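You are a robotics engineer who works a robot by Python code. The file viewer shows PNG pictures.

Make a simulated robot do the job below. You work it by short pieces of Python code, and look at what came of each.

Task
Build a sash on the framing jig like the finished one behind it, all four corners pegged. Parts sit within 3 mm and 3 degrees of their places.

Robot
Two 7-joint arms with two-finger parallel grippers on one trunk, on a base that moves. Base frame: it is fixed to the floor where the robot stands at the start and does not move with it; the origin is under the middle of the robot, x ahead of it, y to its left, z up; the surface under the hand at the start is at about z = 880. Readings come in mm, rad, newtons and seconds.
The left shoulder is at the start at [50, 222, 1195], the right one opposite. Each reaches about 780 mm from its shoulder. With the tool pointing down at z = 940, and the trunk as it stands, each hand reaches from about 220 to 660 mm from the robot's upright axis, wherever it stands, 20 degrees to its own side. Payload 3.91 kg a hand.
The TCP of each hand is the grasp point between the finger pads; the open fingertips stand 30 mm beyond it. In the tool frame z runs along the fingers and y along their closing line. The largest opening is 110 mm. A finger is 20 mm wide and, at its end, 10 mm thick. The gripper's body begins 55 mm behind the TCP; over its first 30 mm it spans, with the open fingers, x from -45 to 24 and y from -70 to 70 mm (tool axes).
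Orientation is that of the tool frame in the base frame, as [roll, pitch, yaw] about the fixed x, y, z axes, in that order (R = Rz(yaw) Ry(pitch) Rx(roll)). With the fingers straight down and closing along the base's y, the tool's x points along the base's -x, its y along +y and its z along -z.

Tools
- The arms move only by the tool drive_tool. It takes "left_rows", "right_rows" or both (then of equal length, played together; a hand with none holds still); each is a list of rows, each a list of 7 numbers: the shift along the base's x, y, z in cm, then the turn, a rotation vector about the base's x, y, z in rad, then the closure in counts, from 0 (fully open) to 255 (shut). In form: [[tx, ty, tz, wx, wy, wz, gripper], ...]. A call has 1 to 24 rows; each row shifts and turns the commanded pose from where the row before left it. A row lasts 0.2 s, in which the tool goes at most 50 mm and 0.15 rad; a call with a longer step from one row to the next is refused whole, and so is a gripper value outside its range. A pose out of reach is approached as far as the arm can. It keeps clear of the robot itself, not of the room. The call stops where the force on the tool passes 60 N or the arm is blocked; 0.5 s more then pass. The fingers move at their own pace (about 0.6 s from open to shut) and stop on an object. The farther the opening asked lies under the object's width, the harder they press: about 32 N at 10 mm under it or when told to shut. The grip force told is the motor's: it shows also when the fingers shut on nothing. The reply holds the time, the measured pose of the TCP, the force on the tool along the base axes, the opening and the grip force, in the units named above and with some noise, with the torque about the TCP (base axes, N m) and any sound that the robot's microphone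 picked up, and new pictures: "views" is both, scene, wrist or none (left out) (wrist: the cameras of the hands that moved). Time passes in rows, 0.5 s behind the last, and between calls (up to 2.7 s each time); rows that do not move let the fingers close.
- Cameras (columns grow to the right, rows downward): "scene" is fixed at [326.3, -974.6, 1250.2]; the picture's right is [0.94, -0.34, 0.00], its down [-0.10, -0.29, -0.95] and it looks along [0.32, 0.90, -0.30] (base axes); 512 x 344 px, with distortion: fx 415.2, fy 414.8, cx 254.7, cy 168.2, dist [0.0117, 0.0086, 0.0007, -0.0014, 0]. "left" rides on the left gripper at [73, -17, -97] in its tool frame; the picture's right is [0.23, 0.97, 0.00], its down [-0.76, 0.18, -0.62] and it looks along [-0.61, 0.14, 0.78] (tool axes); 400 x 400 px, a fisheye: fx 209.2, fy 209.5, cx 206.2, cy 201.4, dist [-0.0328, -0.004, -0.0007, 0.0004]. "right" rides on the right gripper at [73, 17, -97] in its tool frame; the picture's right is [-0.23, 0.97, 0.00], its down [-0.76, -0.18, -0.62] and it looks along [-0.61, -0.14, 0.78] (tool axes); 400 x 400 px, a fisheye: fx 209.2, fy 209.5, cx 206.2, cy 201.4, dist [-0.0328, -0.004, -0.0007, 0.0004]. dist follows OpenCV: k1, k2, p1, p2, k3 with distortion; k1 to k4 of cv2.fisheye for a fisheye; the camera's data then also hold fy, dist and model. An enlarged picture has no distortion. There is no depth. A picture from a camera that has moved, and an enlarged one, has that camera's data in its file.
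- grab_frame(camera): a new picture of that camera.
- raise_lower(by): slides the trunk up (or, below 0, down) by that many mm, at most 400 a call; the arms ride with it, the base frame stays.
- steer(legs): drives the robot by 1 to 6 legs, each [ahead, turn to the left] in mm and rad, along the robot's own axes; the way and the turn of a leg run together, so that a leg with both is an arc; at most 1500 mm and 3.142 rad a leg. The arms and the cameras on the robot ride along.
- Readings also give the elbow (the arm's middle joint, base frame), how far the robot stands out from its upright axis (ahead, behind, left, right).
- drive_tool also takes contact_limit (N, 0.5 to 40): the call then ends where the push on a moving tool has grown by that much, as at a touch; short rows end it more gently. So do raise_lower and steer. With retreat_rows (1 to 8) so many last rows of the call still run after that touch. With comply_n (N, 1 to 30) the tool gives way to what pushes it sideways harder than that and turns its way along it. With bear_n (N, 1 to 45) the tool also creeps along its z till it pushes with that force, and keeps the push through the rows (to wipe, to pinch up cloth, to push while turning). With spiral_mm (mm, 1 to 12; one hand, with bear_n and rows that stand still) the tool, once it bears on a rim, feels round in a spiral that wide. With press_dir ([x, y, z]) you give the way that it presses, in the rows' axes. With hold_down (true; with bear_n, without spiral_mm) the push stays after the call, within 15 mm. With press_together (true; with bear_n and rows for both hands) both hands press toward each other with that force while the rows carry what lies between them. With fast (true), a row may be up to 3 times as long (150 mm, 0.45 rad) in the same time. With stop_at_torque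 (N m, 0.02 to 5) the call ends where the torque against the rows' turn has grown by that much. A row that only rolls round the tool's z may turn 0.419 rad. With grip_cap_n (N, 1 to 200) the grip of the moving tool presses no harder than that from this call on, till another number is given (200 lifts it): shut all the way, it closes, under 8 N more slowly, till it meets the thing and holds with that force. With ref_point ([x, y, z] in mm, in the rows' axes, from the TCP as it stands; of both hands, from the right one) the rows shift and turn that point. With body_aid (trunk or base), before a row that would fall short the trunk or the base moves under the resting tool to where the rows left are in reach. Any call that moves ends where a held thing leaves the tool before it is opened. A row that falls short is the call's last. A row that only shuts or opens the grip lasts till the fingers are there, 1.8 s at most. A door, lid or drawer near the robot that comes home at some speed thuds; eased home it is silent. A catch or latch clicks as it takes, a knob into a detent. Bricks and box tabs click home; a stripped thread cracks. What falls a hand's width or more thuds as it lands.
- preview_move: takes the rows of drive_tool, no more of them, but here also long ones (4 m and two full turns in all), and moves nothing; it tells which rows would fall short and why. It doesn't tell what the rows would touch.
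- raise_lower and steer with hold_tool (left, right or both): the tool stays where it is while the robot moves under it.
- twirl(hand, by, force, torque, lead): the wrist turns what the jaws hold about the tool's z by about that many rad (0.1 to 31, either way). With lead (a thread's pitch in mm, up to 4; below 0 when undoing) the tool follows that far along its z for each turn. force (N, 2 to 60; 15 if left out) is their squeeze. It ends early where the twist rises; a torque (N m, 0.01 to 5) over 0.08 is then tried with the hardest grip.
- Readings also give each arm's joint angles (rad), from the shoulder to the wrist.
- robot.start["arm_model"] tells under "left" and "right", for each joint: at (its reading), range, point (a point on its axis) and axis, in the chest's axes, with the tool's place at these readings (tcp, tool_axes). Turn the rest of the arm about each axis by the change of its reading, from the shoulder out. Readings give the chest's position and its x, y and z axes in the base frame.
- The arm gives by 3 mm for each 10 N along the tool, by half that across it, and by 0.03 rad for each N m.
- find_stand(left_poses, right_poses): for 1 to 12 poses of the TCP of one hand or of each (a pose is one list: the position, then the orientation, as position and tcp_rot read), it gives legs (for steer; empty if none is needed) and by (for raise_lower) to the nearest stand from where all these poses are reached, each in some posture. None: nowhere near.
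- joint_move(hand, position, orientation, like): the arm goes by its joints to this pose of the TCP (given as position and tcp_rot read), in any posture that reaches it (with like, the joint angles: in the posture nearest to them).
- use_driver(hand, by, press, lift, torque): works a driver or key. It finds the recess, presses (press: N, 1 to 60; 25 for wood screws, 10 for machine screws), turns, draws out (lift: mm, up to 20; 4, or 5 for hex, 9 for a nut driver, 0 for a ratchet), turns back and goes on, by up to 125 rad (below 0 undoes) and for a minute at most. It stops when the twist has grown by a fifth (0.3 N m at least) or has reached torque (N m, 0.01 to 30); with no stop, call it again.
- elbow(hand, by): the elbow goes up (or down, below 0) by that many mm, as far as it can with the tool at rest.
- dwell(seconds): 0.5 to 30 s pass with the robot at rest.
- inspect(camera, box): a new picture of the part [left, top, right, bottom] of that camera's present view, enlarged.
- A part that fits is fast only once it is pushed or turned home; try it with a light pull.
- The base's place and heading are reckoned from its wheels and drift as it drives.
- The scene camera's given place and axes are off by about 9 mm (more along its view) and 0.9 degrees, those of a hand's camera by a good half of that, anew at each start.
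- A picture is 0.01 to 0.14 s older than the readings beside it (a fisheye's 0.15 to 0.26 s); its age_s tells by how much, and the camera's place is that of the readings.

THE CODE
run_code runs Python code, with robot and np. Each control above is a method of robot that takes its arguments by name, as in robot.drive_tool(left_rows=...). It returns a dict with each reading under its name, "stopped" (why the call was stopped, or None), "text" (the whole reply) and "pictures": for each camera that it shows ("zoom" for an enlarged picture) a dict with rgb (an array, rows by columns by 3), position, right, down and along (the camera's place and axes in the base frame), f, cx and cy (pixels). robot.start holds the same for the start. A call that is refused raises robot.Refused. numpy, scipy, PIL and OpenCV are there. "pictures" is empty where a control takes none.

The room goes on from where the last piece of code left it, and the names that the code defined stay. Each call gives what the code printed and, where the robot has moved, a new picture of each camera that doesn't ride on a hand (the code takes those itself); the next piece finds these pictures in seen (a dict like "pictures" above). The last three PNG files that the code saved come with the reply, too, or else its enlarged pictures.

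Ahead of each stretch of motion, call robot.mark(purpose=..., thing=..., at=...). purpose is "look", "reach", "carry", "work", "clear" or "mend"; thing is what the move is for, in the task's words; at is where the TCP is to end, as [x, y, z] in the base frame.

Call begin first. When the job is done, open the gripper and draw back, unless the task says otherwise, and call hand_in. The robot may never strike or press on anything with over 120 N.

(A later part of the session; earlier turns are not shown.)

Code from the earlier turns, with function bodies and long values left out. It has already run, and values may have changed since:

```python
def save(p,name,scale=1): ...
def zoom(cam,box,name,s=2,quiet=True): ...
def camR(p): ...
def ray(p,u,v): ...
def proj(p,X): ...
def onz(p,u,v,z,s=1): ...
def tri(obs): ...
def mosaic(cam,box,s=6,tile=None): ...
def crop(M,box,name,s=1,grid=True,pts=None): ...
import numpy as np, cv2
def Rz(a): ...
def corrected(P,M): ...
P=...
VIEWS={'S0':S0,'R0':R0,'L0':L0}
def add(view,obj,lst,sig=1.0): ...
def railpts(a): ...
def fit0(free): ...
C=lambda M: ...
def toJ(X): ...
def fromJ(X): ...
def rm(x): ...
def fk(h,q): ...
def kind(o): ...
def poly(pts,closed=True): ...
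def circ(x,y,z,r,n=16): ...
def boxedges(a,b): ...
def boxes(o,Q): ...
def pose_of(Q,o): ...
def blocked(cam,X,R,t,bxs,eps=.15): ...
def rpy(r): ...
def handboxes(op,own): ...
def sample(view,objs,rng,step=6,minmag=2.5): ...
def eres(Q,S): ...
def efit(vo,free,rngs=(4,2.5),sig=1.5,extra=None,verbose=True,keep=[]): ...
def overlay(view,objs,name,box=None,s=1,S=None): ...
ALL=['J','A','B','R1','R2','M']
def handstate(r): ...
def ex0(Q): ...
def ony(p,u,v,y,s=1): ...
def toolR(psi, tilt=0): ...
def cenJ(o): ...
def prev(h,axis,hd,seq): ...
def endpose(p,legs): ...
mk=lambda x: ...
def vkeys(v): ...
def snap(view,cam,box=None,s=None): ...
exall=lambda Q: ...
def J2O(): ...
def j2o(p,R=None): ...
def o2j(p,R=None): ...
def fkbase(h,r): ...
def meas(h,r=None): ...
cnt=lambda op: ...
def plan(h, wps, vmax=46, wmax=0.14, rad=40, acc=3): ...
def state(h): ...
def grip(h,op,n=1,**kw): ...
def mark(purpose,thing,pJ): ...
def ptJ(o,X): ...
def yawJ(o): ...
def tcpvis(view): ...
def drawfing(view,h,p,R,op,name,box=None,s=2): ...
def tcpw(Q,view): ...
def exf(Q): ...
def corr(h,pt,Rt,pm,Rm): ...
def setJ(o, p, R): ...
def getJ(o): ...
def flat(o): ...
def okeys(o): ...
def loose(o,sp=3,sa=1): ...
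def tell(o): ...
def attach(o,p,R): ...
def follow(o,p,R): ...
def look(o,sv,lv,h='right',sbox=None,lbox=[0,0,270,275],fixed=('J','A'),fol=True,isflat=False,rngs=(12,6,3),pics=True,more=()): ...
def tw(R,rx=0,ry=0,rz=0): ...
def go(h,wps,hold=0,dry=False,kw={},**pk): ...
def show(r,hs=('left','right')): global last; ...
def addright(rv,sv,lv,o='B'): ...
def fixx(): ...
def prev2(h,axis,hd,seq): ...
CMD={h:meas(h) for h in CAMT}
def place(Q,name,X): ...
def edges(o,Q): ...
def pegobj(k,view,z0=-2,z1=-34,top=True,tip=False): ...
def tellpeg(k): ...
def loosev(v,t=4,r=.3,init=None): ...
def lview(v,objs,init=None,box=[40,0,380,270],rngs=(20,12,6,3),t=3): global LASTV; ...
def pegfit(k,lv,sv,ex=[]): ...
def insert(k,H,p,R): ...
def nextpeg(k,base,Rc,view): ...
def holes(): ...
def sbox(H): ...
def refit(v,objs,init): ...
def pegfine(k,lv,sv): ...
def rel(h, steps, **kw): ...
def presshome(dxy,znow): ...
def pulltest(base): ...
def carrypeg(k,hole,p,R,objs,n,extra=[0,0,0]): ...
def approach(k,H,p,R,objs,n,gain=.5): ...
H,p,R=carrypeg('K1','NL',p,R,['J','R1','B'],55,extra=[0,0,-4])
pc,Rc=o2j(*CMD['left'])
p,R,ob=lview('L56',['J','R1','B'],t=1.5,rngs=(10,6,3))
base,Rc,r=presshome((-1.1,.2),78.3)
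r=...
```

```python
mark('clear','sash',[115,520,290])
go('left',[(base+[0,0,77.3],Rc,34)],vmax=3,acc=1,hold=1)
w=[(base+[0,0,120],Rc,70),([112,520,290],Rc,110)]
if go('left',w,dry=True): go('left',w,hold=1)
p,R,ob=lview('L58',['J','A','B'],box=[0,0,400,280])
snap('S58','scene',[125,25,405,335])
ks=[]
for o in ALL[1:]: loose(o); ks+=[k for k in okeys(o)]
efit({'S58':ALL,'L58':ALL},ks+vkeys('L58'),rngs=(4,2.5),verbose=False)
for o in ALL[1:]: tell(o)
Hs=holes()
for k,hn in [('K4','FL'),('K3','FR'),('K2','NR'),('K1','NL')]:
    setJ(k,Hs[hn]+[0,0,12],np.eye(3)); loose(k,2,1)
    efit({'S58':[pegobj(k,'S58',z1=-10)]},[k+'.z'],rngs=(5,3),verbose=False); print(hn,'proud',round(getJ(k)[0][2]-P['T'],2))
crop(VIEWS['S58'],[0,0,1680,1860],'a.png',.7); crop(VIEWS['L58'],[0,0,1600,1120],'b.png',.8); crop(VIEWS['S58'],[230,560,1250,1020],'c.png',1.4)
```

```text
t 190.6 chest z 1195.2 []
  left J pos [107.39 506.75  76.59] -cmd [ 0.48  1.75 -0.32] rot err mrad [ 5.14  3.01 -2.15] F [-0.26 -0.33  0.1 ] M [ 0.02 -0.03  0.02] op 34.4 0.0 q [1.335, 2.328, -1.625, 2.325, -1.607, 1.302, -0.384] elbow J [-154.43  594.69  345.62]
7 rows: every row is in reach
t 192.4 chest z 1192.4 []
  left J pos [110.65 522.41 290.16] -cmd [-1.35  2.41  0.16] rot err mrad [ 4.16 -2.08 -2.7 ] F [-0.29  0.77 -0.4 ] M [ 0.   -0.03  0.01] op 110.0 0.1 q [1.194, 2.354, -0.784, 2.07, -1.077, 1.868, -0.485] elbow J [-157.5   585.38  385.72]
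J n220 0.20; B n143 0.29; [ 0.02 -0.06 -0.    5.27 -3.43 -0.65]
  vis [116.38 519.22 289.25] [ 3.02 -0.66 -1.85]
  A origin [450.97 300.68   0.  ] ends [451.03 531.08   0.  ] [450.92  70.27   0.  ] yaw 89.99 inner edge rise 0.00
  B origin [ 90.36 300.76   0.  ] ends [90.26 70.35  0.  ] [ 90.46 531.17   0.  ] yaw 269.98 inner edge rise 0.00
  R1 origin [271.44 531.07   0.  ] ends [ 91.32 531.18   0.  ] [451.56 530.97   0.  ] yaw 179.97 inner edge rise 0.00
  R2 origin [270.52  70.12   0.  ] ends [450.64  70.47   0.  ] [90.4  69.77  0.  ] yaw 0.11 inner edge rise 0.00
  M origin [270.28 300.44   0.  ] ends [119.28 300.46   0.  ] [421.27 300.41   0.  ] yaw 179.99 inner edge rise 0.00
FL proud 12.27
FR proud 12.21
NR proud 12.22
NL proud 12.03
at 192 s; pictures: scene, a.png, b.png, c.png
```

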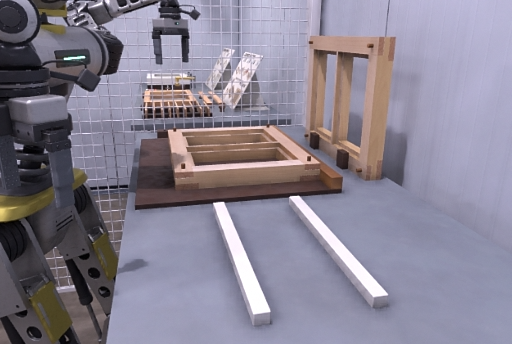

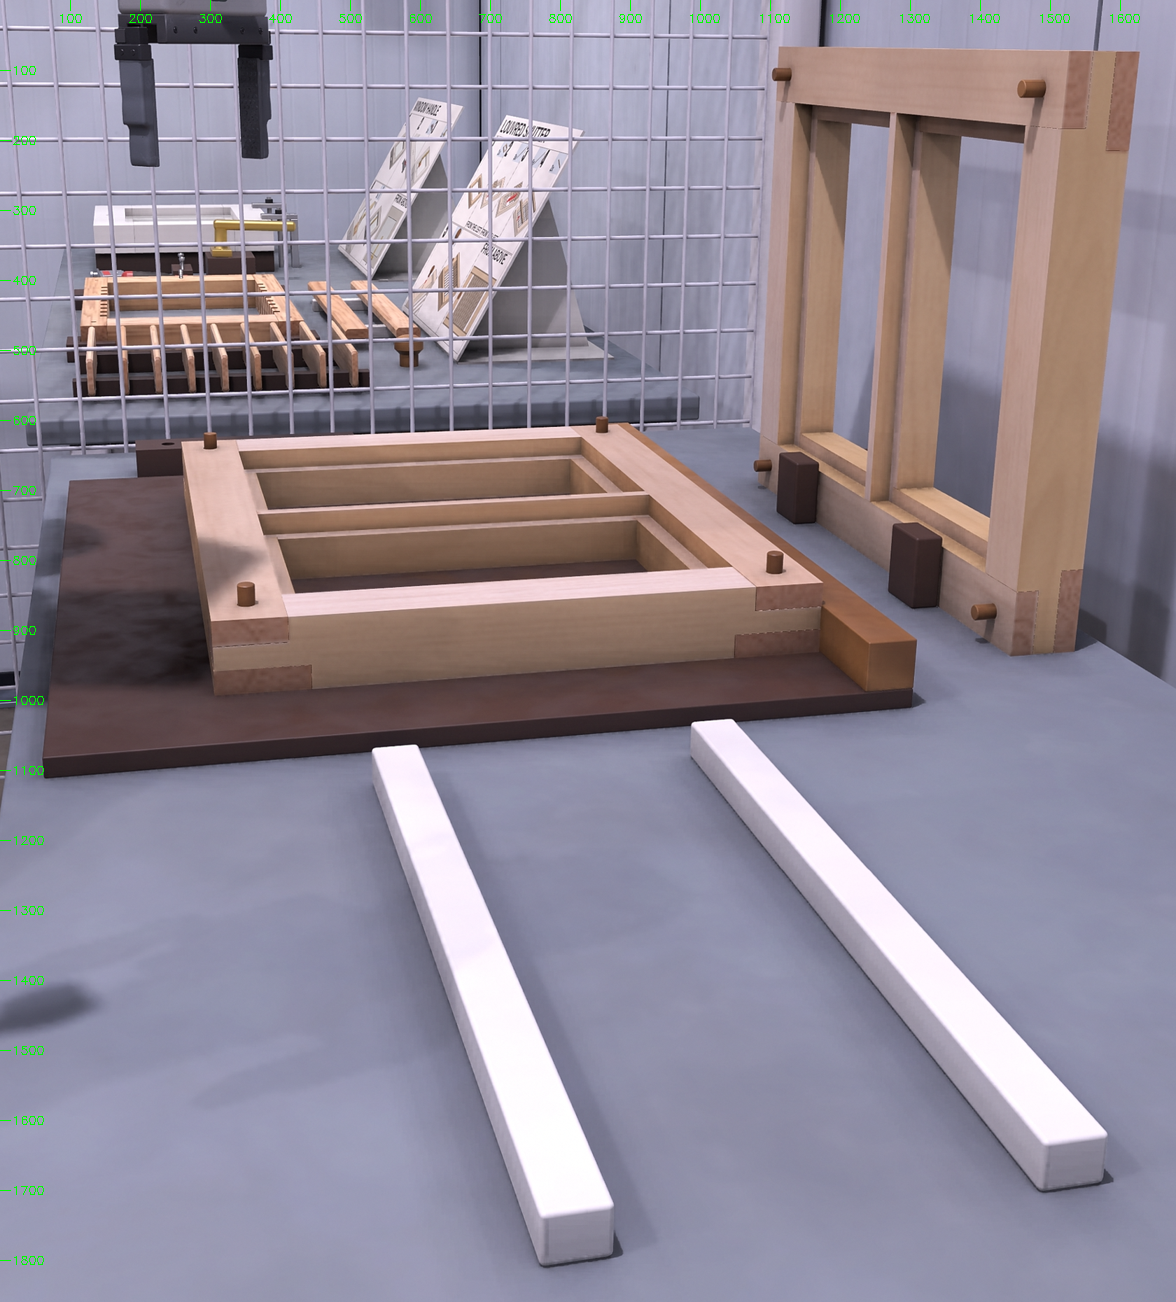

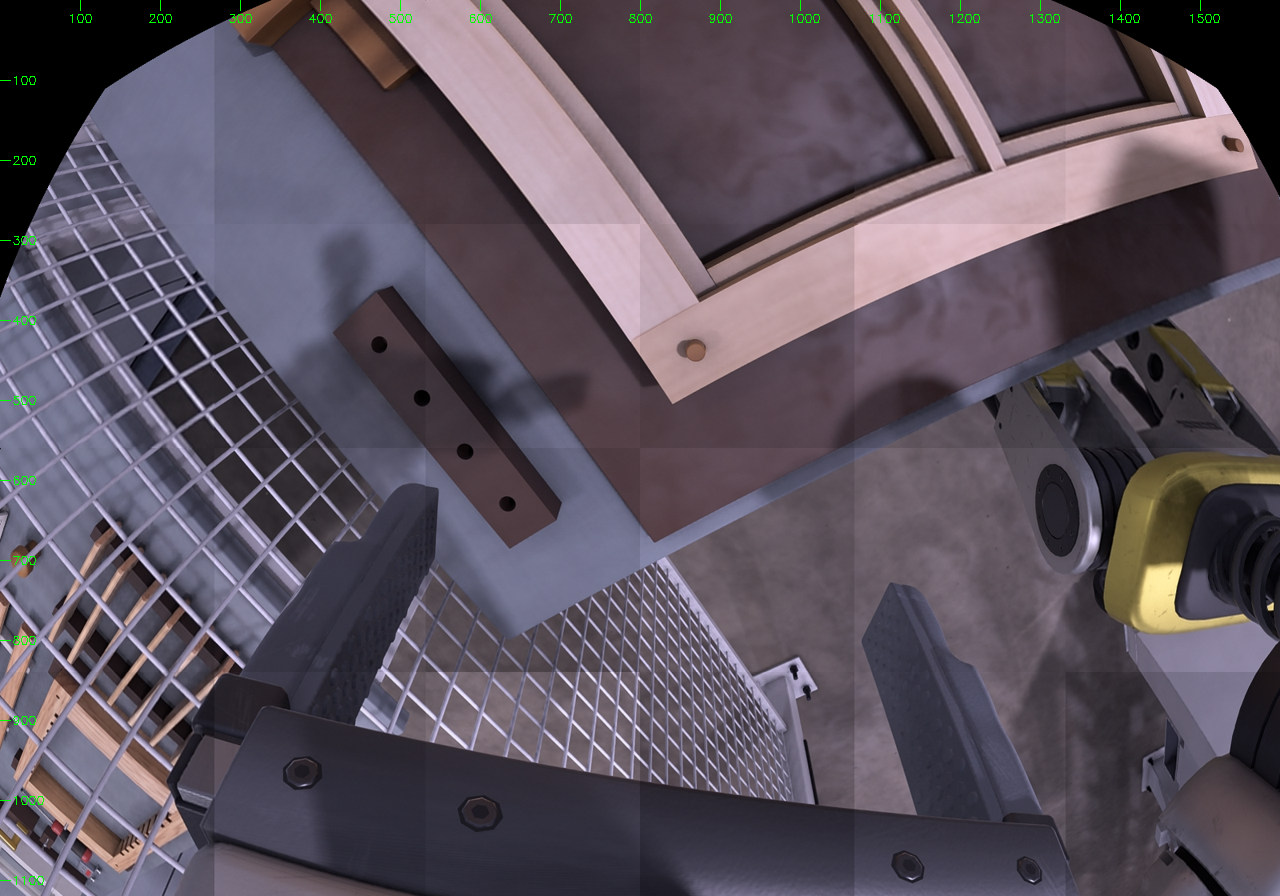

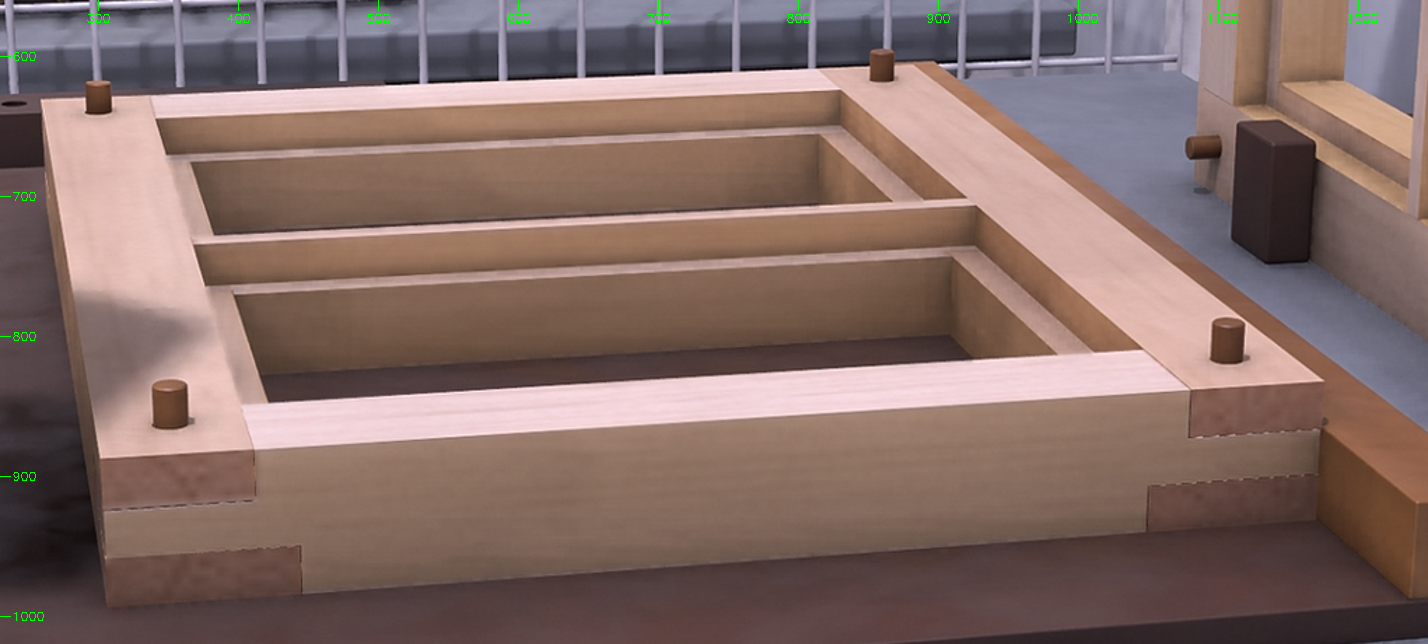

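Request:
hand_in()

```text
Handed in.
```

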